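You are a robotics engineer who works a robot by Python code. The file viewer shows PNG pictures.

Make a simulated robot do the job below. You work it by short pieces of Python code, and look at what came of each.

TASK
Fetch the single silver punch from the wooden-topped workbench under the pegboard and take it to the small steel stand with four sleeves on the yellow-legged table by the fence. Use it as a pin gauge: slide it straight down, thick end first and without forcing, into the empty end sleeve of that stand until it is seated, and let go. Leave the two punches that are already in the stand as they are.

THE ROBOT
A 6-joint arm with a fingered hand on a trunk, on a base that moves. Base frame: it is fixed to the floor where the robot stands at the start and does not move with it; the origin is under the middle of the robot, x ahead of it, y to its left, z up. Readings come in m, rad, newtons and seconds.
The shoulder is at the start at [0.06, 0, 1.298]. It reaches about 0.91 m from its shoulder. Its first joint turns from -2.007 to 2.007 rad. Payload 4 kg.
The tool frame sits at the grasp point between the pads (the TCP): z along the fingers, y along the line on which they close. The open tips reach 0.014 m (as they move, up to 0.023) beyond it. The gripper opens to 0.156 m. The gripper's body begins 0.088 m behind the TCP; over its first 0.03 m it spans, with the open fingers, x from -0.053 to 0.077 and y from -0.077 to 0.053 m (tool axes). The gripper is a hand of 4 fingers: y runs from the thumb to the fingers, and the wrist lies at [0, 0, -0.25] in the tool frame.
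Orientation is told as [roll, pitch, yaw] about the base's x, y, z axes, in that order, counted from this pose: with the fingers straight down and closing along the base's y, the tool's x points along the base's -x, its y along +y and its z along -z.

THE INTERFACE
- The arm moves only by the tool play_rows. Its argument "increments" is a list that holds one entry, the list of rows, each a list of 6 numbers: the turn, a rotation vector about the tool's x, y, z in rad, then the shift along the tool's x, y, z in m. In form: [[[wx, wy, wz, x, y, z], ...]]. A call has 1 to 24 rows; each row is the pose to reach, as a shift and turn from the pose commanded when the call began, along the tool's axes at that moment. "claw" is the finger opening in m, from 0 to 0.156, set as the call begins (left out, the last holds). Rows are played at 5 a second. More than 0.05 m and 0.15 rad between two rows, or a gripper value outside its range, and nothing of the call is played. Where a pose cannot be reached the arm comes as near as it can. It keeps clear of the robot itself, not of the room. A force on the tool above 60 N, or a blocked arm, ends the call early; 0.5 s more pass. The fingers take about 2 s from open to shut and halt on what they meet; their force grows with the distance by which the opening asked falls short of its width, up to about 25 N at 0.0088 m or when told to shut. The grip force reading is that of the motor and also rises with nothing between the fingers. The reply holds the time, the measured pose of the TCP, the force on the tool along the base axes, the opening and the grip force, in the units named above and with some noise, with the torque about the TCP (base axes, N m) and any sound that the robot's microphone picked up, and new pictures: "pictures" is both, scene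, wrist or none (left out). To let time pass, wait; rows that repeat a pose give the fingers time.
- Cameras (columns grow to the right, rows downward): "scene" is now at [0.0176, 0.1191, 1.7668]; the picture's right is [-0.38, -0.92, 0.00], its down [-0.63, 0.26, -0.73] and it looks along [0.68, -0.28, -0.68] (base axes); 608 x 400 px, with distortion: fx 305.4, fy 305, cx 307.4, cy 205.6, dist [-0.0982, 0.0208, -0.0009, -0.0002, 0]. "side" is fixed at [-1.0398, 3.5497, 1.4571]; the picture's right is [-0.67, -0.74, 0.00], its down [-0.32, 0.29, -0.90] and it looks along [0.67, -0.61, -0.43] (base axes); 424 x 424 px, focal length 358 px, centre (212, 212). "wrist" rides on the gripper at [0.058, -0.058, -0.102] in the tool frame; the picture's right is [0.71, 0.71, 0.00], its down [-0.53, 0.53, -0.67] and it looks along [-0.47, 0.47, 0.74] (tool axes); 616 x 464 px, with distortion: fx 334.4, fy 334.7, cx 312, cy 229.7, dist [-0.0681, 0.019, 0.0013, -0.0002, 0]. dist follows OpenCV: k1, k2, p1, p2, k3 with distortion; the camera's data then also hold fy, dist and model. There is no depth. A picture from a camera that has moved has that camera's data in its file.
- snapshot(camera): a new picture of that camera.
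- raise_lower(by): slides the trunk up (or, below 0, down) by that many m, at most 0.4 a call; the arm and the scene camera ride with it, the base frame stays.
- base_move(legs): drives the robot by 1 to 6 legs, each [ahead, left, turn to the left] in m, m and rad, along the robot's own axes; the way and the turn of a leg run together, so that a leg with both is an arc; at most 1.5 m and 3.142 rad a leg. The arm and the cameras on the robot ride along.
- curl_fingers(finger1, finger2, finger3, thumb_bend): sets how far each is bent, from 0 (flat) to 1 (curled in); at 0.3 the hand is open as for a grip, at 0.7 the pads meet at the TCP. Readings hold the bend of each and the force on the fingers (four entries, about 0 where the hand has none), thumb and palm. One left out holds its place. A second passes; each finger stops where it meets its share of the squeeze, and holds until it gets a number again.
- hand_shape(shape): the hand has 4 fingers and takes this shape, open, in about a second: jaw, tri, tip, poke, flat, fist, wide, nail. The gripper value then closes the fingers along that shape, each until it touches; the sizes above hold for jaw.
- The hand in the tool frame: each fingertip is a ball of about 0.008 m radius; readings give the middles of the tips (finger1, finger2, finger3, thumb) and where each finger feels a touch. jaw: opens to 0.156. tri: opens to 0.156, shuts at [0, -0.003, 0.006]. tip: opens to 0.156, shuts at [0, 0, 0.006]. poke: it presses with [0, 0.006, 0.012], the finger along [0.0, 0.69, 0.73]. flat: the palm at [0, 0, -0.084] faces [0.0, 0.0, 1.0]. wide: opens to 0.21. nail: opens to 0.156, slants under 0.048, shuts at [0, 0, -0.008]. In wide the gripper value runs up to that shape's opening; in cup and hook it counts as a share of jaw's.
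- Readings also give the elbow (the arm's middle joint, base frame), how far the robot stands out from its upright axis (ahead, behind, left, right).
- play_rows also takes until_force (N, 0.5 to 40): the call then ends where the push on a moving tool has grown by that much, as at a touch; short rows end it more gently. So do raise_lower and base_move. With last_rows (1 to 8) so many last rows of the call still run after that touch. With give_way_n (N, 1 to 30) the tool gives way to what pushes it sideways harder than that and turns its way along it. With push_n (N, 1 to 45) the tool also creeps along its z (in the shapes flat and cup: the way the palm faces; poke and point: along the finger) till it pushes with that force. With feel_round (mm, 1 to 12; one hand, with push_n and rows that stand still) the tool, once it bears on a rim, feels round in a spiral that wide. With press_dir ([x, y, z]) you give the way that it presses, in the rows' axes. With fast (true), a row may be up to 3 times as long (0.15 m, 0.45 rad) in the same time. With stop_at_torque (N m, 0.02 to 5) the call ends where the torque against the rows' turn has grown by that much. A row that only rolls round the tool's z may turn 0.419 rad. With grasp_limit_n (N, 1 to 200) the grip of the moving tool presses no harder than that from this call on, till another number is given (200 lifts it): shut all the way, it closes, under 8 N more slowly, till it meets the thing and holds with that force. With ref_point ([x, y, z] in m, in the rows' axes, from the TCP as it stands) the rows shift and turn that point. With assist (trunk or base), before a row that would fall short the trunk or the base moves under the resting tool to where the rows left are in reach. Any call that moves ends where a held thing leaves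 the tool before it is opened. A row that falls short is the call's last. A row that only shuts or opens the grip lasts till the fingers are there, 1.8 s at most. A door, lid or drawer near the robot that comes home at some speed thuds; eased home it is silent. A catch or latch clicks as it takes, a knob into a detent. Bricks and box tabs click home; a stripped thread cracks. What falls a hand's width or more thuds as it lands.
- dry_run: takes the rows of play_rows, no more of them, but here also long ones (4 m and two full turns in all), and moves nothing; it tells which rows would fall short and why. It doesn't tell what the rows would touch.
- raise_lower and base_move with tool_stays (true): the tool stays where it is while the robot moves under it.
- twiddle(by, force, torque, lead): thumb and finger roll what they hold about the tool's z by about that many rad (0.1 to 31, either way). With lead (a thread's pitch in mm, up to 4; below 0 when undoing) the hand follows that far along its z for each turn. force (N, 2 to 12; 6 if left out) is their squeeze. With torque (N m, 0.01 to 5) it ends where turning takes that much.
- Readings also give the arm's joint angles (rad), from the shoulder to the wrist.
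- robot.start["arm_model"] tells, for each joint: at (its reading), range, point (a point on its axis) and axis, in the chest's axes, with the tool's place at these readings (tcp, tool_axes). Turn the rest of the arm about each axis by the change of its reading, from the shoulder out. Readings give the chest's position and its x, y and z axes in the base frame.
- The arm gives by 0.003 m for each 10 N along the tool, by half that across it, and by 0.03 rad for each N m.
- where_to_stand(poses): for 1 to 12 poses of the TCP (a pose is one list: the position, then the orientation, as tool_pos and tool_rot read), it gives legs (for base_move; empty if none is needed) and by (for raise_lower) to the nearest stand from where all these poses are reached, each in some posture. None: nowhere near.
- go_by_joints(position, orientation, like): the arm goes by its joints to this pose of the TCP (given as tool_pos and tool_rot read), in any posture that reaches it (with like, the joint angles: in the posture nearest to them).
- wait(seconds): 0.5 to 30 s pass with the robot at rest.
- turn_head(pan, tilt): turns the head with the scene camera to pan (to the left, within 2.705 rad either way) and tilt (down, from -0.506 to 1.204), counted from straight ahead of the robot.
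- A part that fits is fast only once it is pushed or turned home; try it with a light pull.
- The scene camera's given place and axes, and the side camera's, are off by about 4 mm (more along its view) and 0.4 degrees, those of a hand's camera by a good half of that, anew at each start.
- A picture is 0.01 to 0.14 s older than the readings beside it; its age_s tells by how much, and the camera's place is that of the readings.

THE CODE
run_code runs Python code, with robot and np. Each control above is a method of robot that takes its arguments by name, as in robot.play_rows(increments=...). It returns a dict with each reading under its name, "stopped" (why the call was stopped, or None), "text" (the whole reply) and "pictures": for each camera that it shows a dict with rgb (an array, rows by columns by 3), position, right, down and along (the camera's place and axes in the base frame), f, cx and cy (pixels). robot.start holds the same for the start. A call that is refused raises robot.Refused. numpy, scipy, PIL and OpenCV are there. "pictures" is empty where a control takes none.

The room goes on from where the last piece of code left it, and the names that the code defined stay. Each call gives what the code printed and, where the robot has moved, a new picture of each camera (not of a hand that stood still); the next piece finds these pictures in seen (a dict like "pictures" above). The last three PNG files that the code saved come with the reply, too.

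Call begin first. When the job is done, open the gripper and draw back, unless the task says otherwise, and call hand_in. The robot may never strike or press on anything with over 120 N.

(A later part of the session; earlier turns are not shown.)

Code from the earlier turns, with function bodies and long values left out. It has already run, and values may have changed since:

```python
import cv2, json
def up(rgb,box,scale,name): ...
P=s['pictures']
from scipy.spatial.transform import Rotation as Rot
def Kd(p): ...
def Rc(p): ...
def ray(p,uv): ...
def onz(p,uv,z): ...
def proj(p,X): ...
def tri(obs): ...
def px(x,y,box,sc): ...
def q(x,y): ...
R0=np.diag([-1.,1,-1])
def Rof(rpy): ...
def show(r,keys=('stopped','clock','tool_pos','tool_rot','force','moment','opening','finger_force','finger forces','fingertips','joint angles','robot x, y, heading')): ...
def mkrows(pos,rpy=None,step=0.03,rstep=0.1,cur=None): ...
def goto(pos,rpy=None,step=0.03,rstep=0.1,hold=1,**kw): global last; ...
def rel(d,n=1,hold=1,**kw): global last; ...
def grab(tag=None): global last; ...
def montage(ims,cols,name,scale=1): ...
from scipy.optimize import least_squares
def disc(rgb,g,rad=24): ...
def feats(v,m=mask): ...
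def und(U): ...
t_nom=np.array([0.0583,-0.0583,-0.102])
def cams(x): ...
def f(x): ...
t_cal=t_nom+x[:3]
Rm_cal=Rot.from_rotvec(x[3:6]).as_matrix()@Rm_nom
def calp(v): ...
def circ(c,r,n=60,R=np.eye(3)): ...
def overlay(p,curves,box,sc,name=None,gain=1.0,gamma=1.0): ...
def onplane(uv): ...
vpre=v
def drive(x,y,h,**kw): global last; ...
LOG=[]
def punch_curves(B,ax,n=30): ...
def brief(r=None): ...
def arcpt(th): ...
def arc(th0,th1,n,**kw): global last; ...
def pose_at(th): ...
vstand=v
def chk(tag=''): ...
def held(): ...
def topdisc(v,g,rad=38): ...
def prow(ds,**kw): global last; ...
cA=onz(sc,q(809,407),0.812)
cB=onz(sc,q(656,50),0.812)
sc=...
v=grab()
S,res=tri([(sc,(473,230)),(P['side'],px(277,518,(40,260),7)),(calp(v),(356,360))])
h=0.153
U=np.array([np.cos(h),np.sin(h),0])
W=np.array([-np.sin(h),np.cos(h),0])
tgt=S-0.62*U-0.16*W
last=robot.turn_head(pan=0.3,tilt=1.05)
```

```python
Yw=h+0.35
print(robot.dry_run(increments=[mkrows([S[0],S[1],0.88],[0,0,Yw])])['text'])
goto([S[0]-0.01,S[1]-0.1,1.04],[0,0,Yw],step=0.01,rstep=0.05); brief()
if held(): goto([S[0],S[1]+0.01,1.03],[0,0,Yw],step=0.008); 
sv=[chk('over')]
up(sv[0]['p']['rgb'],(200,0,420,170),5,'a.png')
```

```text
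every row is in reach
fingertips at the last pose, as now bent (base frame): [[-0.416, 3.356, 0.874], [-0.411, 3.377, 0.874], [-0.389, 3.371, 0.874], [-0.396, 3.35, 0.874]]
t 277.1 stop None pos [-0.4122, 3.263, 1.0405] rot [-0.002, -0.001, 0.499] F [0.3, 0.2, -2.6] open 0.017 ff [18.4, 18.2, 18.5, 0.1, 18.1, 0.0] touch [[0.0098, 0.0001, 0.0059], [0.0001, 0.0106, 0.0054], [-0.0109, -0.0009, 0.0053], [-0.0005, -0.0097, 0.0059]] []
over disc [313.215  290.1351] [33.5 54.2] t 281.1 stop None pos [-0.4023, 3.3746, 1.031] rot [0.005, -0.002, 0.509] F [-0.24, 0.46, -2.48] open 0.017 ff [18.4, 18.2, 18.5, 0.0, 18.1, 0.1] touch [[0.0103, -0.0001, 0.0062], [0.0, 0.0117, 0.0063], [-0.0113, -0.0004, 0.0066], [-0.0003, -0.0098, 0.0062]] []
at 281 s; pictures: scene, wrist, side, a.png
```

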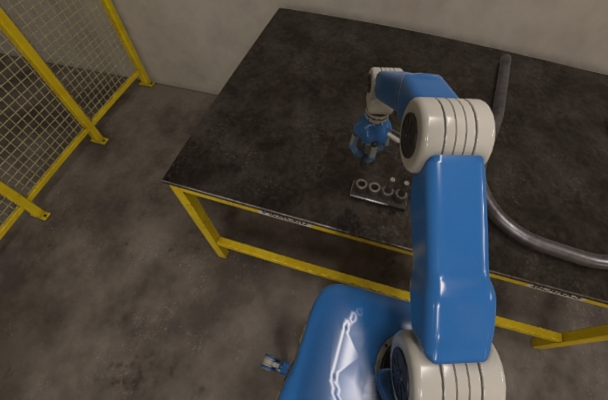

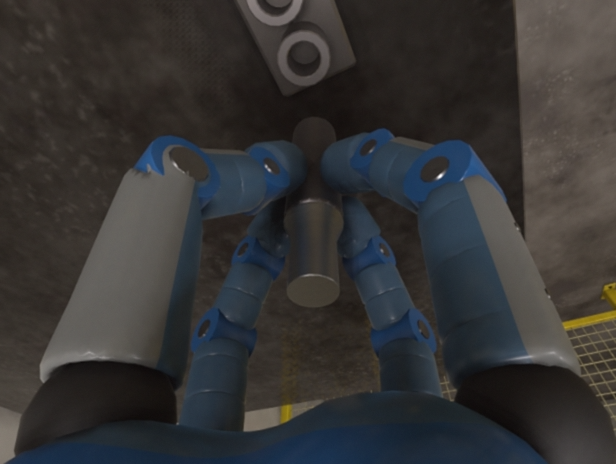

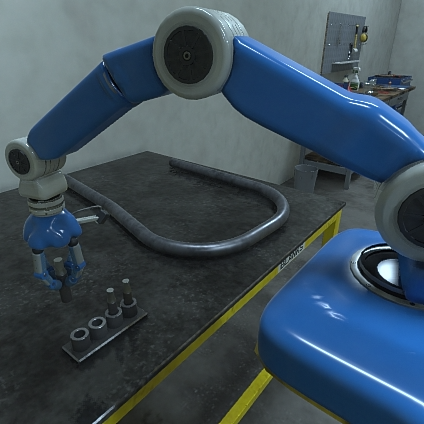

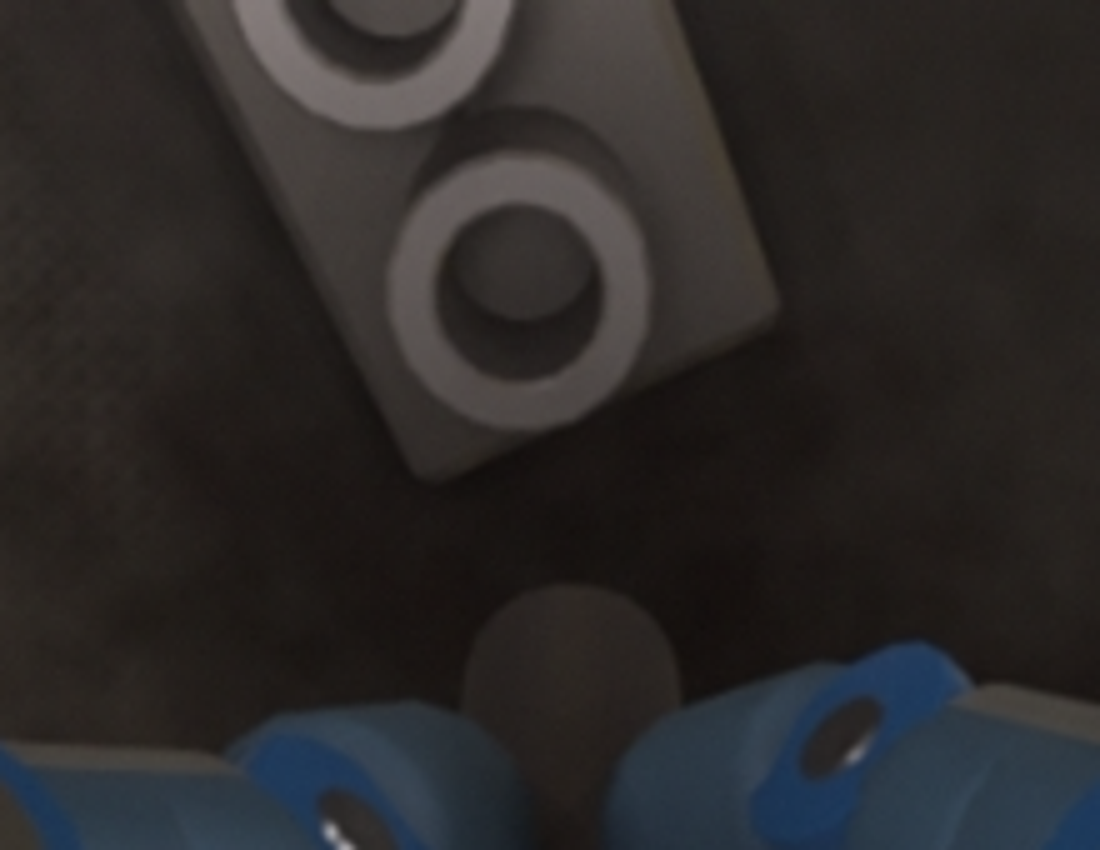

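```python
from scipy.ndimage import map_coordinates
S1=onz(calp(sv[0]),px(520,292,(200,0),5),0.858); print(S1)
fw=np.array([np.cos(Yw+np.pi/4),np.sin(Yw+np.pi/4),0]); sd=np.array([-fw[1],fw[0],0])
for df,ds,z,yy in [(0.012,0.04,1.0,Yw),(0.012,-0.04,1.0,Yw),(0.0,0.0,1.0,Yw-0.9),(0.0,0.0,1.0,Yw+0.7),(0.005,0,0.975,Yw),(0.012,0,0.95,Yw)]:
    if not held(): break
    t=S1+fw*df+sd*ds
    goto([t[0],t[1],z],[0,0,yy],step=0.008,rstep=0.08); sv.append(grab()); print(last['stopped'],last['tool_pos'],last['tool_rot'],last['opening'])
montage([v['p']['rgb'][0:200,170:460] for v in sv],4,'a.png',1.6)
```

```text
[-0.3984  3.3643  0.858 ]
None [-0.4332, 3.3864, 0.9988] [-0.003, 0.001, 0.507] 0.017
None [-0.3575, 3.3627, 1.0004] [-0.001, 0.001, 0.5] 0.017
None [-0.3969, 3.3635, 0.9994] [-0.001, 0.002, -0.399] 0.017
None [-0.4004, 3.3661, 1.0006] [-0.001, -0.001, 1.203] 0.017
None [-0.3971, 3.3695, 0.9747] [0.003, -0.003, 0.506] 0.017
None [-0.3947, 3.3754, 0.9501] [0.001, 0.005, 0.497] 0.017
at 302 s; pictures: scene, wrist, side, a.png
```

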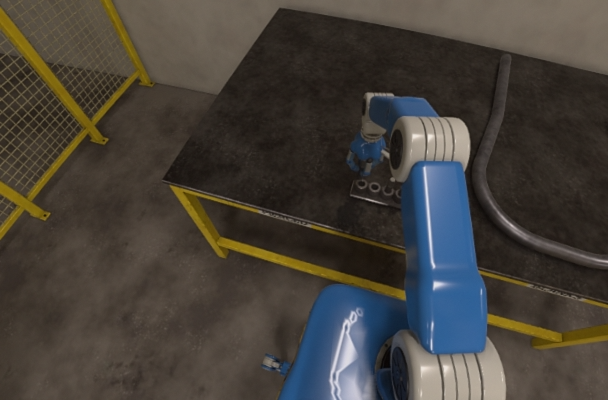

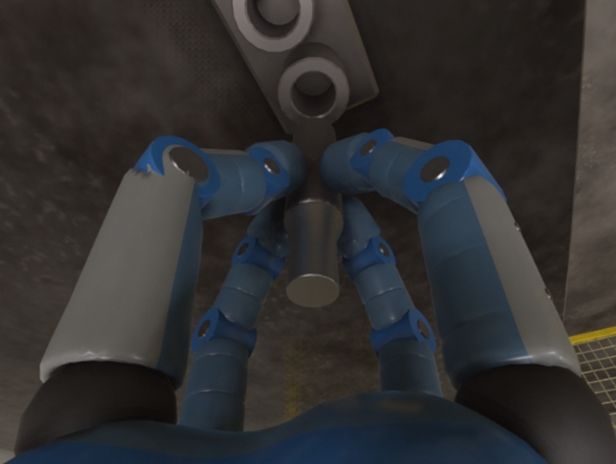

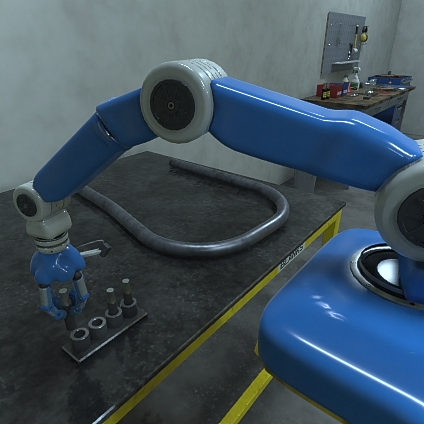

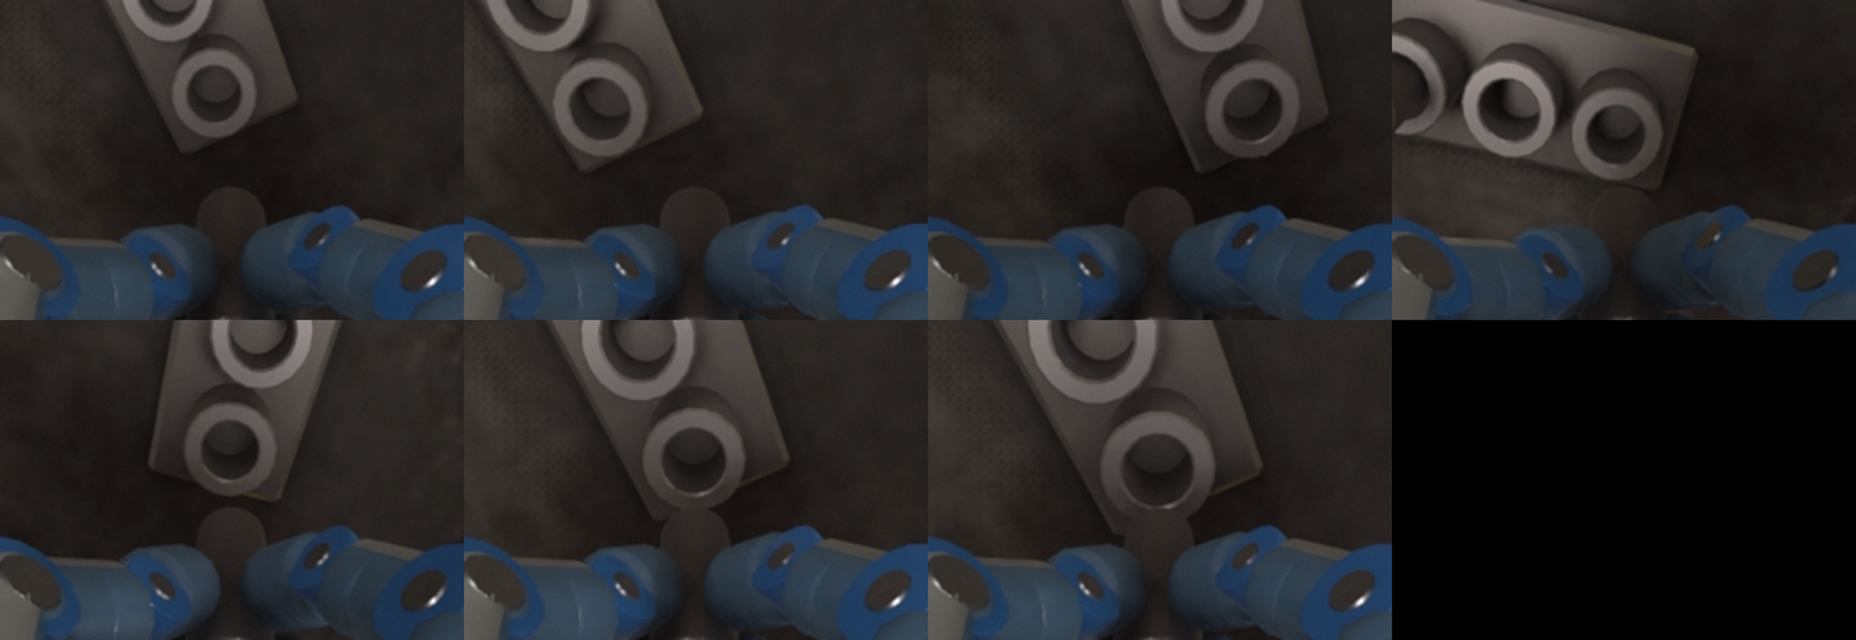

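```python
def gray(p): return cv2.GaussianBlur(p['rgb'].astype(np.float32).mean(2),(0,0),0.6)
def ringpts(p,C,r,sign,w=0.003,n=48):
    g=gray(p); out=[]
    for t in np.linspace(0,2*np.pi,n,endpoint=False):
        s=np.linspace(r-w,r+w,61); X=np.array(C)+np.outer(s,[np.cos(t),np.sin(t),0]); u=proj(p,X)
        pr=map_coordinates(g,[u[:,1],u[:,0]],order=3); gr=sign*np.gradient(pr); k=np.argmax(gr)
        if 2<k<58 and gr[k]>0.15: out.append(u[k])
    return np.array(out)
g0=[(304,58),(255,67),(373,68),(310,83),(314,80),(314,85),(314,92)]
def fitc(p,ui,uo,z):
    Wi=np.array([onz(p,u,z) for u in ui])[:,:2];Wo=np.array([onz(p,u,z) for u in uo])[:,:2]
    s=least_squares(lambda x:np.r_[np.linalg.norm(Wi-x[:2],axis=1)-x[2],np.linalg.norm(Wo-x[:2],axis=1)-x[3]]/0.0002,np.r_[Wo.mean(0),0.012,0.018],loss='cauchy',x_scale=0.001)
    return s.x
obs=[]
for v,g in zip(sv,g0):
    p=calp(v); C=onz(p,g,0.858)
    for it in range(2):
        ui=ringpts(p,C,0.012,1); uo=ringpts(p,C,0.0187,-1); x=fitc(p,ui,uo,0.858); C=np.r_[x[:2],0.858]
    v['ui'],v['uo']=ui,uo; v['cs']=proj(p,C)[0]; obs.append((p,v['cs'])); print(x,len(ui),len(uo))
S2,res=tri(obs); print(S2,np.array(res))
for v in sv: print(fitc(calp(v),v['ui'],v['uo'],S2[2]), v['p']['position']-v['pos']-Rof(v['rot'])@t_nom)
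v=sv[-1]; R=Rof(v['rot'])
overlay(calp(v),[circ(S2,0.012),circ(S2,0.0185)]+punch_curves(v['pos']+R@[0,0,0.061],R@[0,0,-1]),(240,30,390,320),4,'a.png',gain=2.2);
```

```text
[-0.3981  3.3647  0.013   0.0202] 48 48
[-0.3979  3.364   0.013   0.0202] 48 48
[-0.4003  3.3639  0.0129  0.0204] 48 48
[-0.3966  3.3614  0.013   0.0201] 48 48
[-0.4     3.3643  0.0129  0.0204] 48 47
[-0.3991  3.3644  0.0129  0.0204] 48 45
[-0.3986  3.365   0.013   0.0205] 48 42
[-0.3994  3.3616  0.8667] [0.001  0.0007 0.0005 0.0012 0.0006 0.0005 0.0004]
[-0.399   3.3626  0.0126  0.0195] [ 0.0003 -0.0032 -0.0009]
[-0.4     3.3621  0.0125  0.0195] [ 0.0006 -0.0023  0.0014]
[-0.3996  3.3611  0.0125  0.0197] [-0.0007  0.0002 -0.0013]
[-0.3993  3.3605  0.0125  0.0194] [-0.0001  0.0009 -0.0004]
[-0.3989  3.3618  0.0124  0.0197] [ 0.0013 -0.0025 -0.0006]
[-0.3999  3.3615  0.0124  0.0196] [-0.0008 -0.0012  0.0004]
[-0.3994  3.362   0.0124  0.0196] [ 0.0008 -0.0022 -0.0005]
at 302 s; pictures: a.png
```

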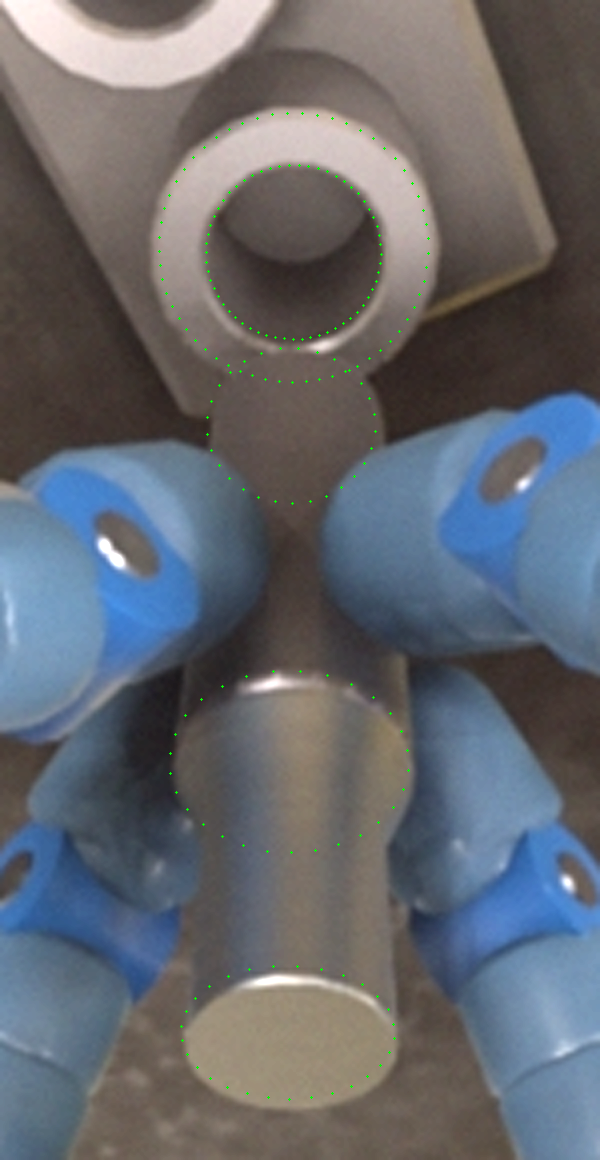

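```python
def toolp(v):
    p=dict(v['p']); p.update(position=t_cal,right=Rm_cal[:,0],down=Rm_cal[:,1],along=Rm_cal[:,2]); return p
def botarc(v,c0=(313,140),r=22):
    g=cv2.GaussianBlur(v['p']['rgb'].astype(np.float32),(0,0),0.7); c=np.array(c0,float)
    for it in range(2):
        pts=[]
        for t in np.radians(np.linspace(-165,-15,31)):
            d=np.array([np.cos(t),np.sin(t)]); s=np.linspace(r-5,r+5,81)
            pr=np.array([map_coordinates(g[...,k],[c[1]+d[1]*s,c[0]+d[0]*s],order=3) for k in range(3)])
            gr=np.linalg.norm(np.gradient(pr,axis=1),axis=0); pts.append(c+d*s[np.argmax(gr)])
        pts=np.array(pts)
        c=least_squares(lambda x:(np.linalg.norm(pts-x,axis=1)-r)/0.3,c,loss='cauchy').x
    return c
for nm,v in [('pre',vpre),('stand',vstand)]+[(str(i),v) for i,v in enumerate(sv)]:
    cb=botarc(v); ct,_=topdisc(v,(312,290)); pt=toolp(v)
    b=onz(pt,cb,0.058); t=onz(pt,ct,-0.0395)
    print(nm,cb,ct,b,t,(b-t)[:2]/0.0975,v['rot'])
montage([overlay(v['p'],[],(270,100,360,320),4,gain=2) for v in (vpre,vstand,sv[0],sv[2])],4,'a.png')
```

```text
pre [312.0997 138.5069] [312.3218 288.9499] [-0.0001 -0.0001  0.058 ] [ 0.0005 -0.0001 -0.0395] [-0.0059  0.0007] [ 0.007 -0.005 -0.005]
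stand [311.7589 140.7637] [311.4303 289.5848] [-0.0011  0.0007  0.058 ] [ 0.0001 -0.0001 -0.0395] [-0.0123  0.0084] [ 0.001 -0.001 -0.001]
0 [313.8463 138.2654] [313.215  290.1351] [0.0007 0.0005 0.058 ] [ 0.0003  0.0005 -0.0395] [0.0038 0.0002] [ 0.005 -0.002  0.509]
1 [313.8977 138.2179] [312.5696 290.1371] [0.0007 0.0005 0.058 ] [ 0.0001  0.0003 -0.0395] [0.0056 0.0015] [-0.003  0.001  0.507]
2 [313.8905 138.2761] [312.7784 290.1707] [0.0007 0.0005 0.058 ] [ 0.0002  0.0004 -0.0395] [0.005  0.0012] [-0.001  0.001  0.5  ]
3 [313.7816 137.7336] [312.4321 290.3284] [0.0008 0.0003 0.058 ] [ 0.      0.0004 -0.0395] [ 0.0081 -0.0013] [-0.001  0.002 -0.399]
4 [313.9736 138.2949] [311.8523 290.8938] [0.0007 0.0005 0.058 ] [-0.0003  0.0004 -0.0395] [0.0098 0.001 ] [-0.001 -0.001  1.203]
5 [314.0746 138.4033] [312.6004 290.268 ] [0.0007 0.0006 0.058 ] [ 0.0001  0.0004 -0.0395] [0.0059 0.0024] [ 0.003 -0.003  0.506]
6 [313.5275 137.3294] [312.5703 290.2396] [ 0.0009 -0.      0.058 ] [ 0.0001  0.0004 -0.0395] [ 0.0082 -0.0039] [0.001 0.005 0.497]
at 302 s; pictures: a.png
```

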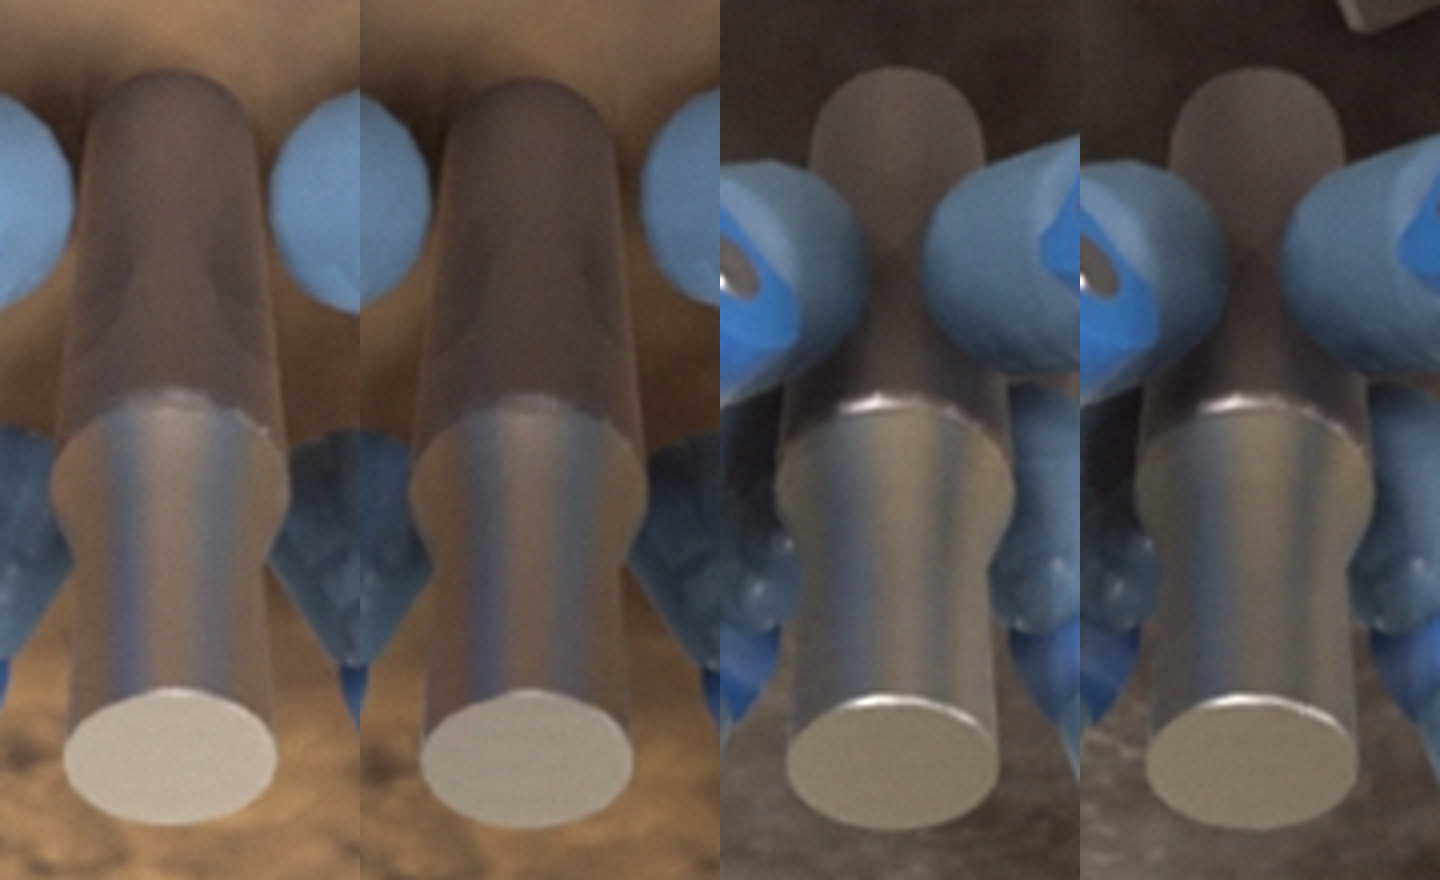

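```python
pax=np.array([0.016,-0.007,1.]); pax/=np.linalg.norm(pax); pbot=np.array([0.0006,0.0002,0.061])
Ra=Rof([0,0,Yw]); d=Ra@pax; w=np.cross(d,[0,0,-1.]); Rt=Rot.from_rotvec(w).as_matrix()@Ra
rpy_t=Rot.from_matrix(Rt@R0).as_euler('xyz'); print(rpy_t,Rt@pax)
def tcp_for(b): return np.array(b)-Rt@pbot
goto(tcp_for(S2+[0,0,0.018]),rpy_t,step=0.004); brief()
goto(tcp_for(S2+[0,0,0.005]),rpy_t,step=0.003,until_force=3); brief()
def align(name='a.png'):
    v=grab(); p=calp(v); R=Rof(v['rot'])
    C=S2.copy()
    g=gray(p)
    for it in range(2):
        ui=ringpts(p,C,0.0124,1,0.002); uo=ringpts(p,C,0.0196,-1,0.002)
        keep=lambda u:u[(u[:,1]<138)&(np.linalg.norm(u-[313.8,138.3],axis=1)>24.5)]
        ui,uo=keep(ui),keep(uo)
        Wi=np.array([onz(p,u,S2[2]) for u in ui]).reshape(-1,3)[:,:2];Wo=np.array([onz(p,u,S2[2]) for u in uo])[:,:2]
        s=least_squares(lambda x:np.r_[np.linalg.norm(Wi-x[:2],axis=1)-0.0124,np.linalg.norm(Wo-x[:2],axis=1)-0.0196]/0.0002,C[:2],loss='cauchy',x_scale=0.001)
        C=np.r_[s.x,S2[2]]
    b=v['pos']+R@pbot
    print('sleeve',C,'n',len(ui),len(uo),'bottom',b,'err',C-b,'axis',R@pax)
    overlay(p,[circ(C,0.0124),circ(C,0.0196),circ(b+[0,0,0.002],0.011)],(250,60,380,190),7,name,gain=2.2)
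    return C-b
err=align()
```

```text
[ 0.007  -0.016   0.5029] [-0. -0. -1.]
t 303.6 stop None pos [-0.4008, 3.361, 0.9463] rot [0.001, -0.018, 0.506] F [-0.5, 0.4, -2.9] open 0.017 ff [18.4, 18.2, 18.5, 0.0, 18.2, 0.0] touch [[0.0096, 0.0001, 0.0062], [-0.0006, 0.0111, 0.0056], [-0.0113, -0.0003, 0.0062], [0.0007, -0.0101, 0.0065]] []
t 305.3 stop None pos [-0.3988, 3.3602, 0.9321] rot [0.008, -0.02, 0.506] F [-0.8, 0.6, -2.3] open 0.017 ff [18.4, 18.1, 18.5, 0.1, 18.0, 0.1] touch [[0.0103, -0.0001, 0.0061], [0.0001, 0.0111, 0.0057], [-0.0113, -0.0002, 0.005], [-0.0002, -0.0106, 0.0066]] []
sleeve [-0.4002  3.361   0.8667] n 26 27 bottom [-0.3986  3.3611  0.8712] err [-0.0016 -0.0001 -0.0045] axis [ 0.003   0.0028 -1.    ]
at 306 s; pictures: scene, wrist, side, a.png
```

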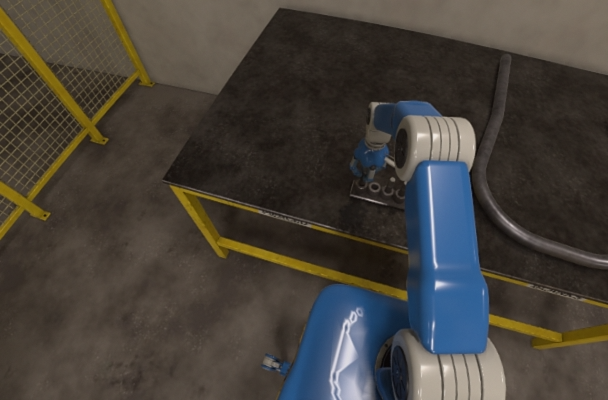

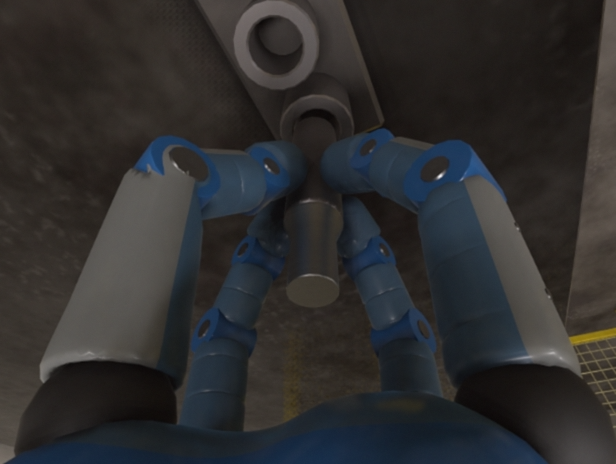

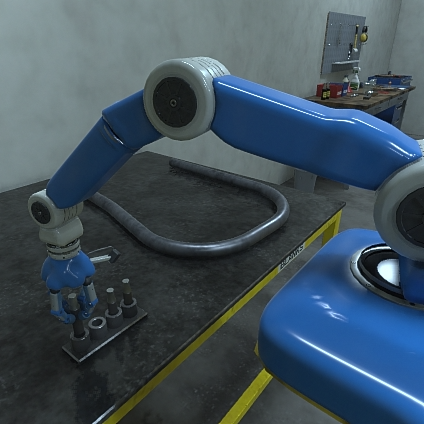

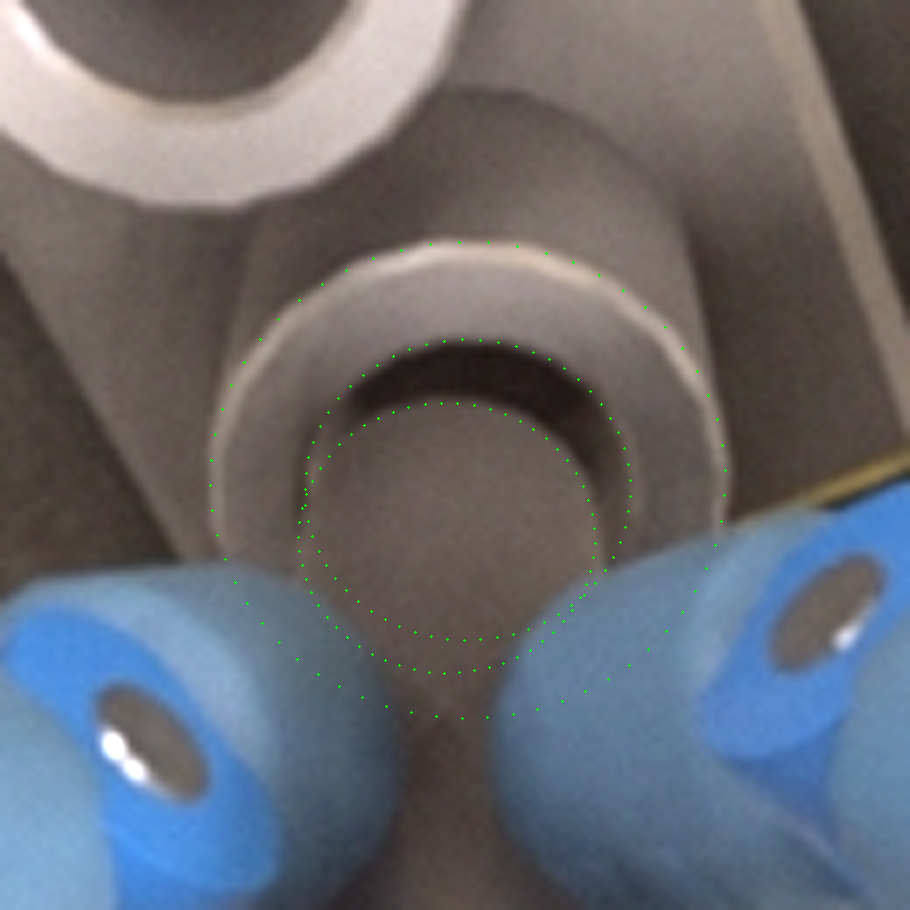

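```python
rel([err[0],err[1],-0.002],n=3,hold=2); brief()
err=align()
ims=[robot.snapshot(camera='side')['pictures']['side']['rgb'].astype(np.float32) for i in range(4)]
ps=dict(P['side']); ps['rgb']=np.mean(ims,0).astype(np.uint8)
overlay(ps,[],(45,285,125,365),11,'b.png',gain=2.2);
```

```text
t 307.4 stop None pos [-0.4001, 3.361, 0.9294] rot [0.008, -0.02, 0.506] F [-0.14, 0.06, -2.29] open 0.017 ff [18.3, 18.1, 18.4, 0.0, 18.2, 0.0] touch [[0.0101, -0.0002, 0.0062], [-0.0003, 0.0114, 0.0061], [-0.0106, -0.0007, 0.006], [0.0003, -0.0101, 0.0062]] []
sleeve [-0.3997  3.3612  0.8667] n 24 27 bottom [-0.3999  3.3618  0.8683] err [ 0.0002 -0.0006 -0.0016] axis [ 0.003   0.0028 -1.    ]
at 308 s; pictures: scene, wrist, side, a.png, b.png
```

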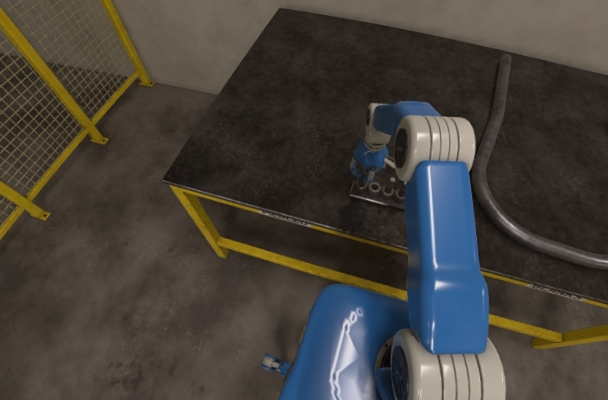

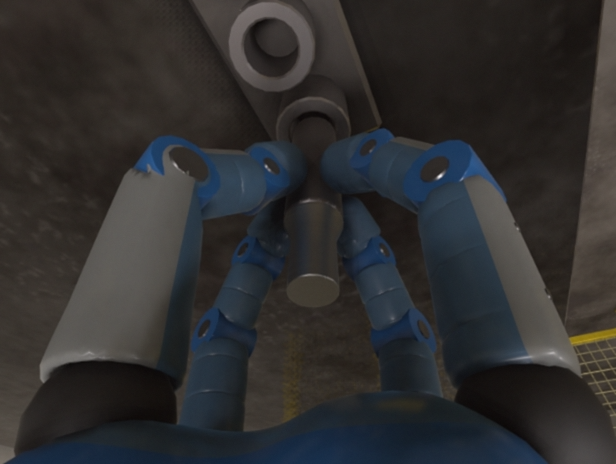

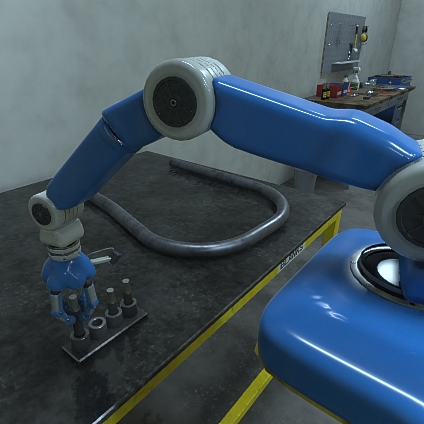

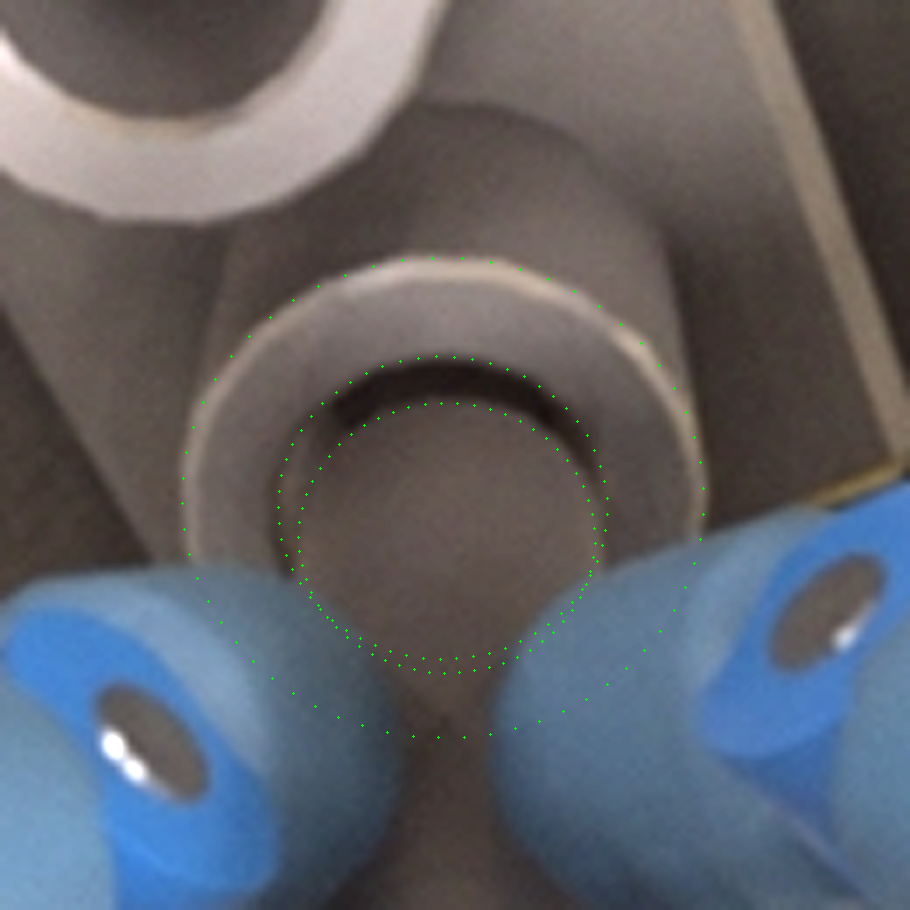

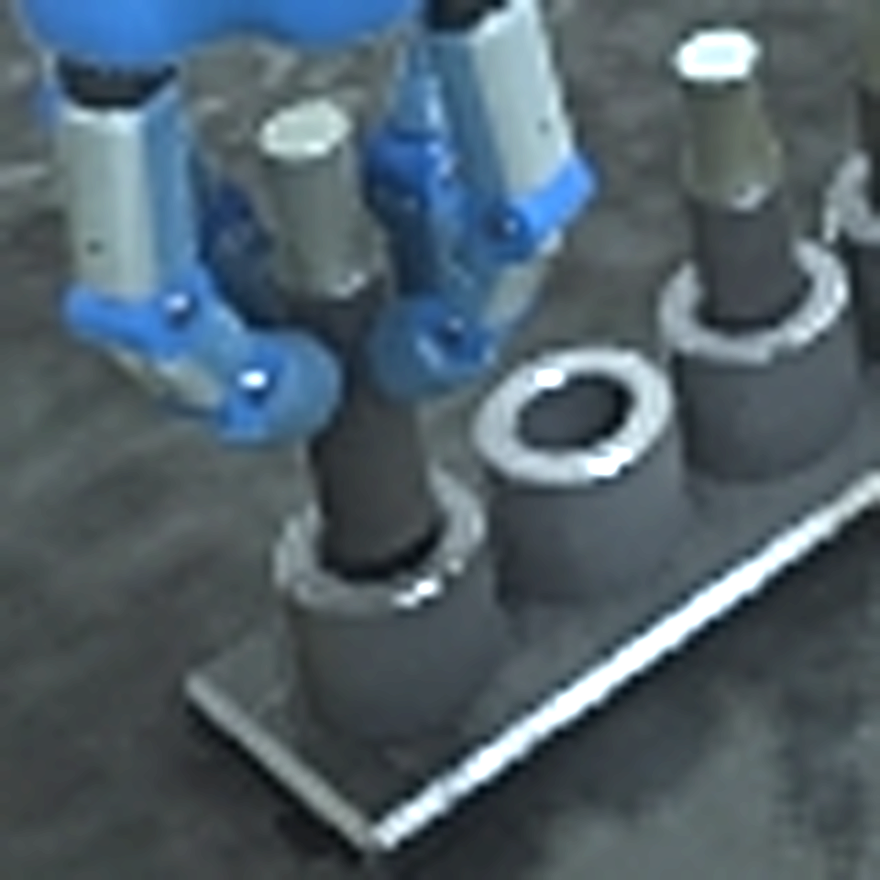

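```python
rel([0.0001,-0.0004,-0.009],n=12,hold=0,until_force=3.5); brief()
last=robot.wait(seconds=1.0); brief(); print(last['moment'])
err=align()
```

```text
t 310.0 stop stopped in row 8: the force on the tool changed by as much as was asked; the commanded pose now lies on the row's line, as far along as the tool got pos [-0.3987, 3.3615, 0.9275] rot [0.008, -0.017, 0.506] F [0.0, 0.0, -2.2] open 0.016 ff [18.4, 17.9, 18.9, 0.0, 18.0, 0.1] touch [[0.0097, 0.0001, 0.0056], [-0.0005, 0.0107, 0.0059], [-0.0106, 0.0005, 0.0055], [0.0003, -0.0108, 0.0057]] []
t 311.0 stop None pos [-0.398, 3.3598, 0.927] rot [0.011, -0.019, 0.505] F [0.27, 0.24, -0.95] open 0.016 ff [18.1, 18.3, 19.4, 0.0, 17.8, 0.1] touch [[0.0094, 0.0001, 0.0057], [0.0, 0.0109, 0.0068], [-0.0107, 0.0009, 0.006], [0.0002, -0.0112, 0.0053]] []
[0.02, -0.03, 0.0]
sleeve [-0.3979  3.361   0.8667] n 16 25 bottom [-0.3979  3.3609  0.8659] err [0.     0.0001 0.0008] axis [ 0.0007  0.005  -1.    ]
at 312 s; pictures: scene, wrist, side, a.png
```

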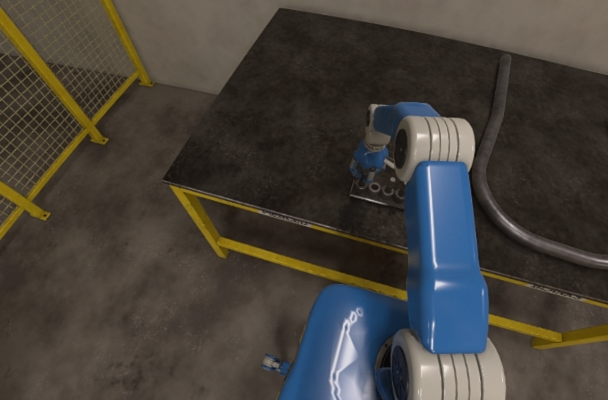

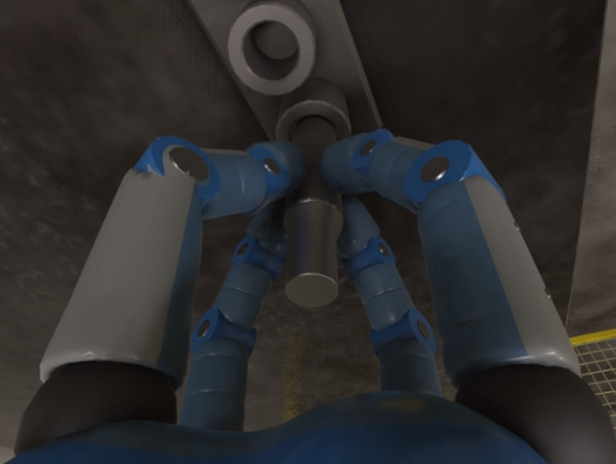

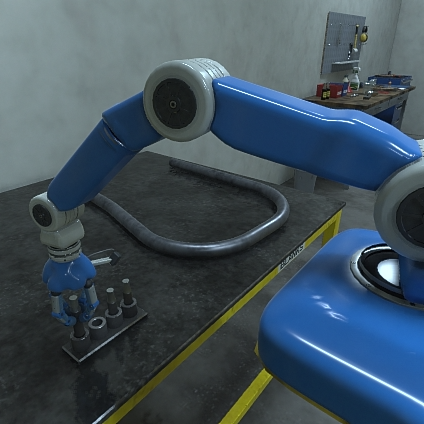

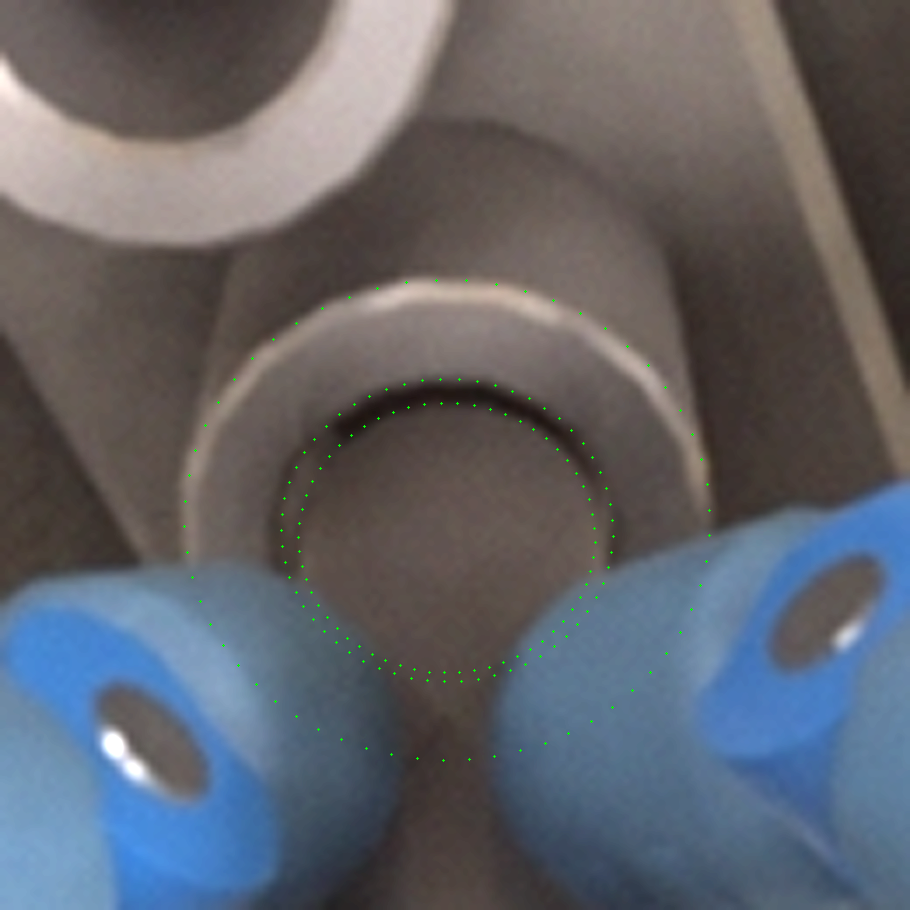

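```python
def sidem(n=4):
    ims=[robot.snapshot(camera='side')['pictures']['side']['rgb'].astype(np.float32) for i in range(n)]
    p=dict(P['side']); p['rgb']=np.mean(ims,0).astype(np.uint8); return p
def shift(pa,pb,box):
    x0,y0,x1,y1=box; A=gray(pa)[y0:y1,x0:x1].copy();Bm=gray(pb)[y0:y1,x0:x1].copy()
    return cv2.findTransformECC(A,Bm,np.eye(2,3,dtype=np.float32),cv2.MOTION_TRANSLATION)[1][:,2]
ps2=sidem()
print('near end',shift(ps,ps2,(58,342,105,368)),'far end',shift(ps,ps2,(118,275,152,330)),'vs start',shift(P['side'],ps2,(58,342,105,368)))
def FT(n=6):
    global last
    Fs=[];Ms=[]
    for i in range(n):
        last=robot.wait(seconds=0.5); Fs.append(last['mean force']); Ms.append(last['moment'])
    return np.mean(Fs,0),np.mean(Ms,0)
print(FT(8),last['tool_pos'])
overlay(ps2,[],(45,285,125,365),11,'b.png',gain=2.2);
```

```text
near end [-0.03    0.0244] far end [-0.012  -0.0147] vs start [-0.2175  0.1017]
(array([ 0.17  ,  0.7287, -0.4288]), array([0.0312, 0.0138, 0.01  ])) [-0.398, 3.3598, 0.9269]
at 316 s; pictures: scene, wrist, side, b.png
```

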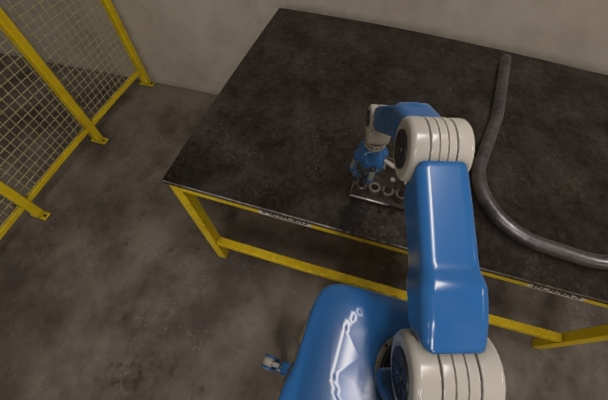

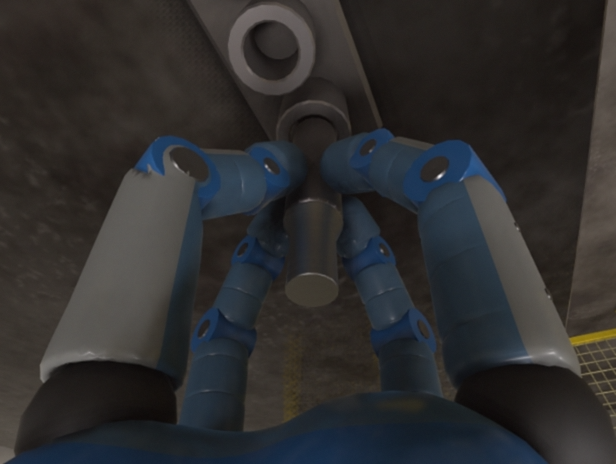

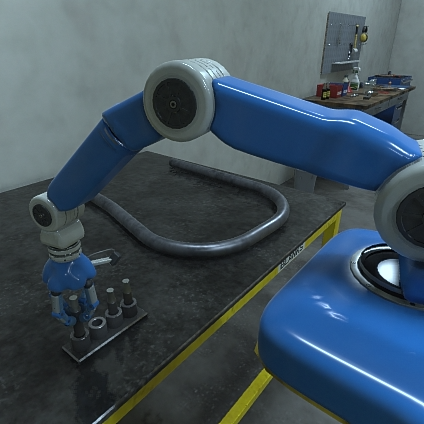

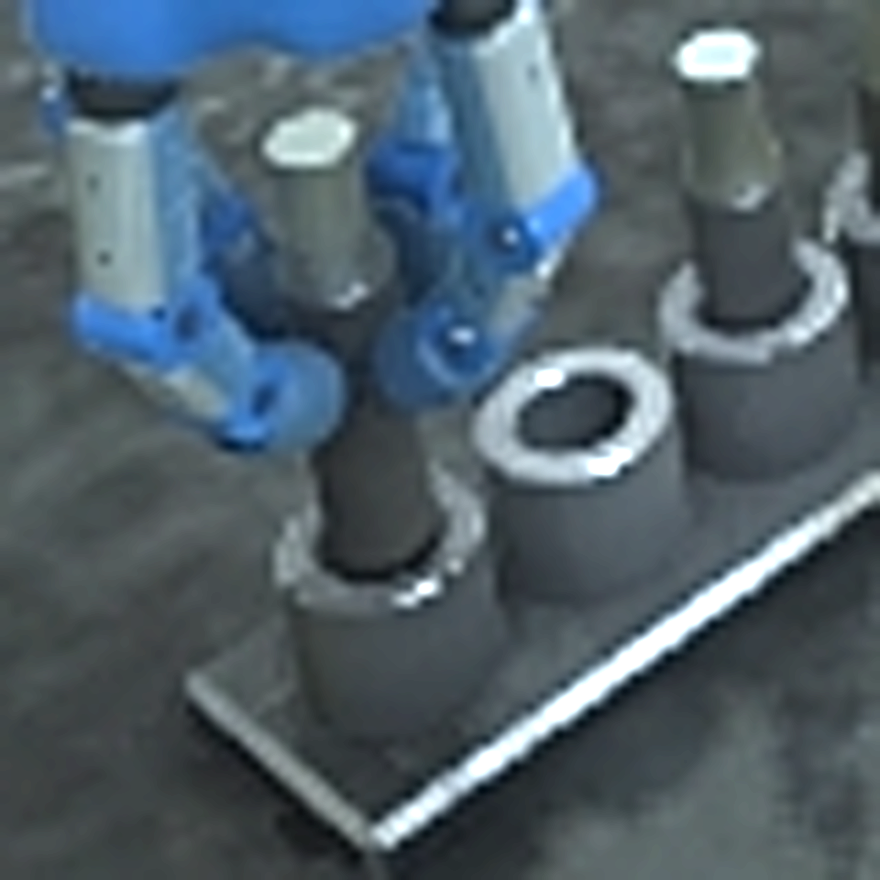

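```python
rel([0.0001,0.0007,0.0],n=2,hold=2); print(FT(3),last['tool_pos'])
rel([0,0,-0.008],n=12,hold=0,until_force=3.5); brief()
print(FT(6),last['tool_pos'],last['tool_rot'])
err=align()
```

```text
(array([ 0.1367,  0.72  , -0.0933]), array([ 0.0167,  0.0333, -0.    ])) [-0.398, 3.3598, 0.9269]
t 320.0 stop stopped in row 5: the force on the tool changed by as much as was asked; the commanded pose now lies on the row's line, as far along as the tool got pos [-0.3996, 3.3607, 0.9267] rot [0.008, -0.018, 0.504] F [-0.2, 0.0, -1.1] open 0.0167 ff [18.4, 18.8, 19.0, 0.0, 19.2, 0.0] touch [[0.0099, 0.0, 0.0062], [0.0001, 0.0109, 0.0063], [-0.0103, -0.0001, 0.006], [-0.0002, -0.0098, 0.0061]] []
(array([ 0.175 ,  0.1767, -0.2033]), array([-0.0033, -0.0017, -0.0033])) [-0.3995, 3.3607, 0.9267] [0.008, -0.02, 0.505]
sleeve [-0.3991  3.3612  0.8667] n 24 25 bottom [-0.3993  3.3616  0.8657] err [ 0.0002 -0.0004  0.001 ] axis [ 0.003   0.0028 -1.    ]
at 324 s; pictures: scene, wrist, side, a.png
```

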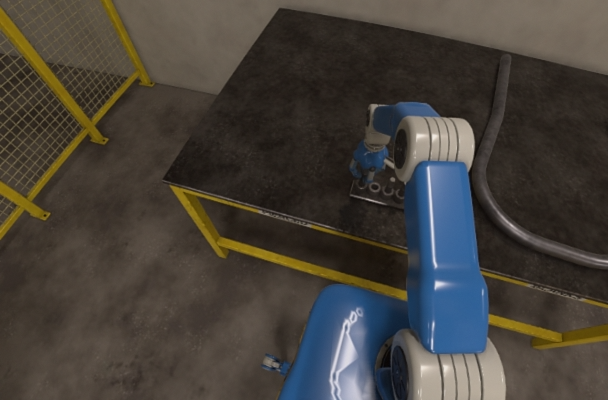

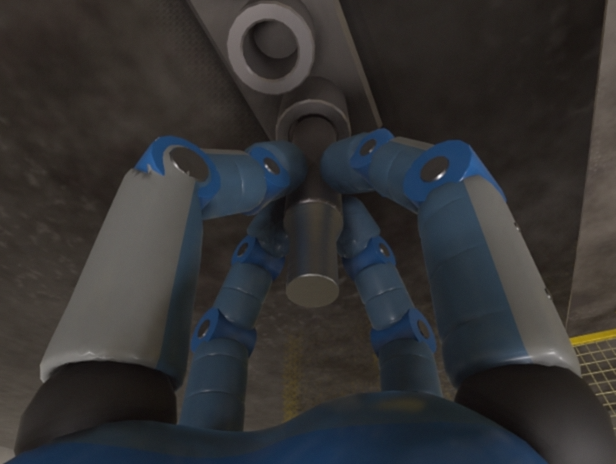

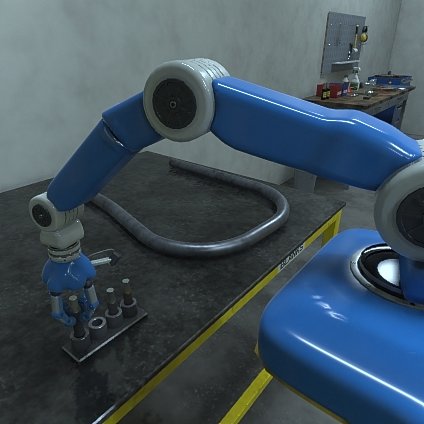

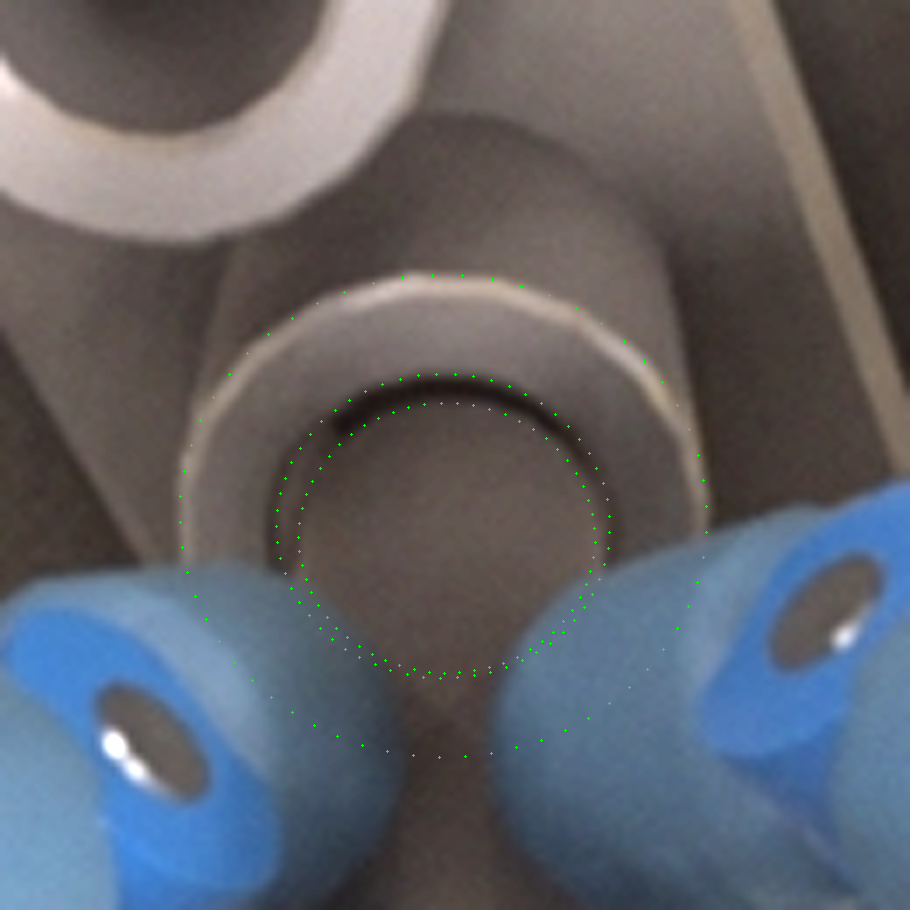

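```python
ims=[]
for k,box in ((6,(270,45,360,135)),(5,(270,40,360,130)),(3,(265,38,355,128))):
    v=sv[k]; p=calp(v); C=np.r_[fitc(p,v['ui'],v['uo'],S2[2])[:2],S2[2]]
    ims.append(overlay(p,[circ(C-[0,0,0.035],0.0115,24),circ(C-[0,0,0.001],0.0115,24)],box,7,gain=2.5))
montage(ims,3,'a.png')
overlay(sv[3]['p'],[],(120,0,290,120),7,'b.png',gain=1.8);
```

```text
at 324 s; pictures: a.png, b.png
```

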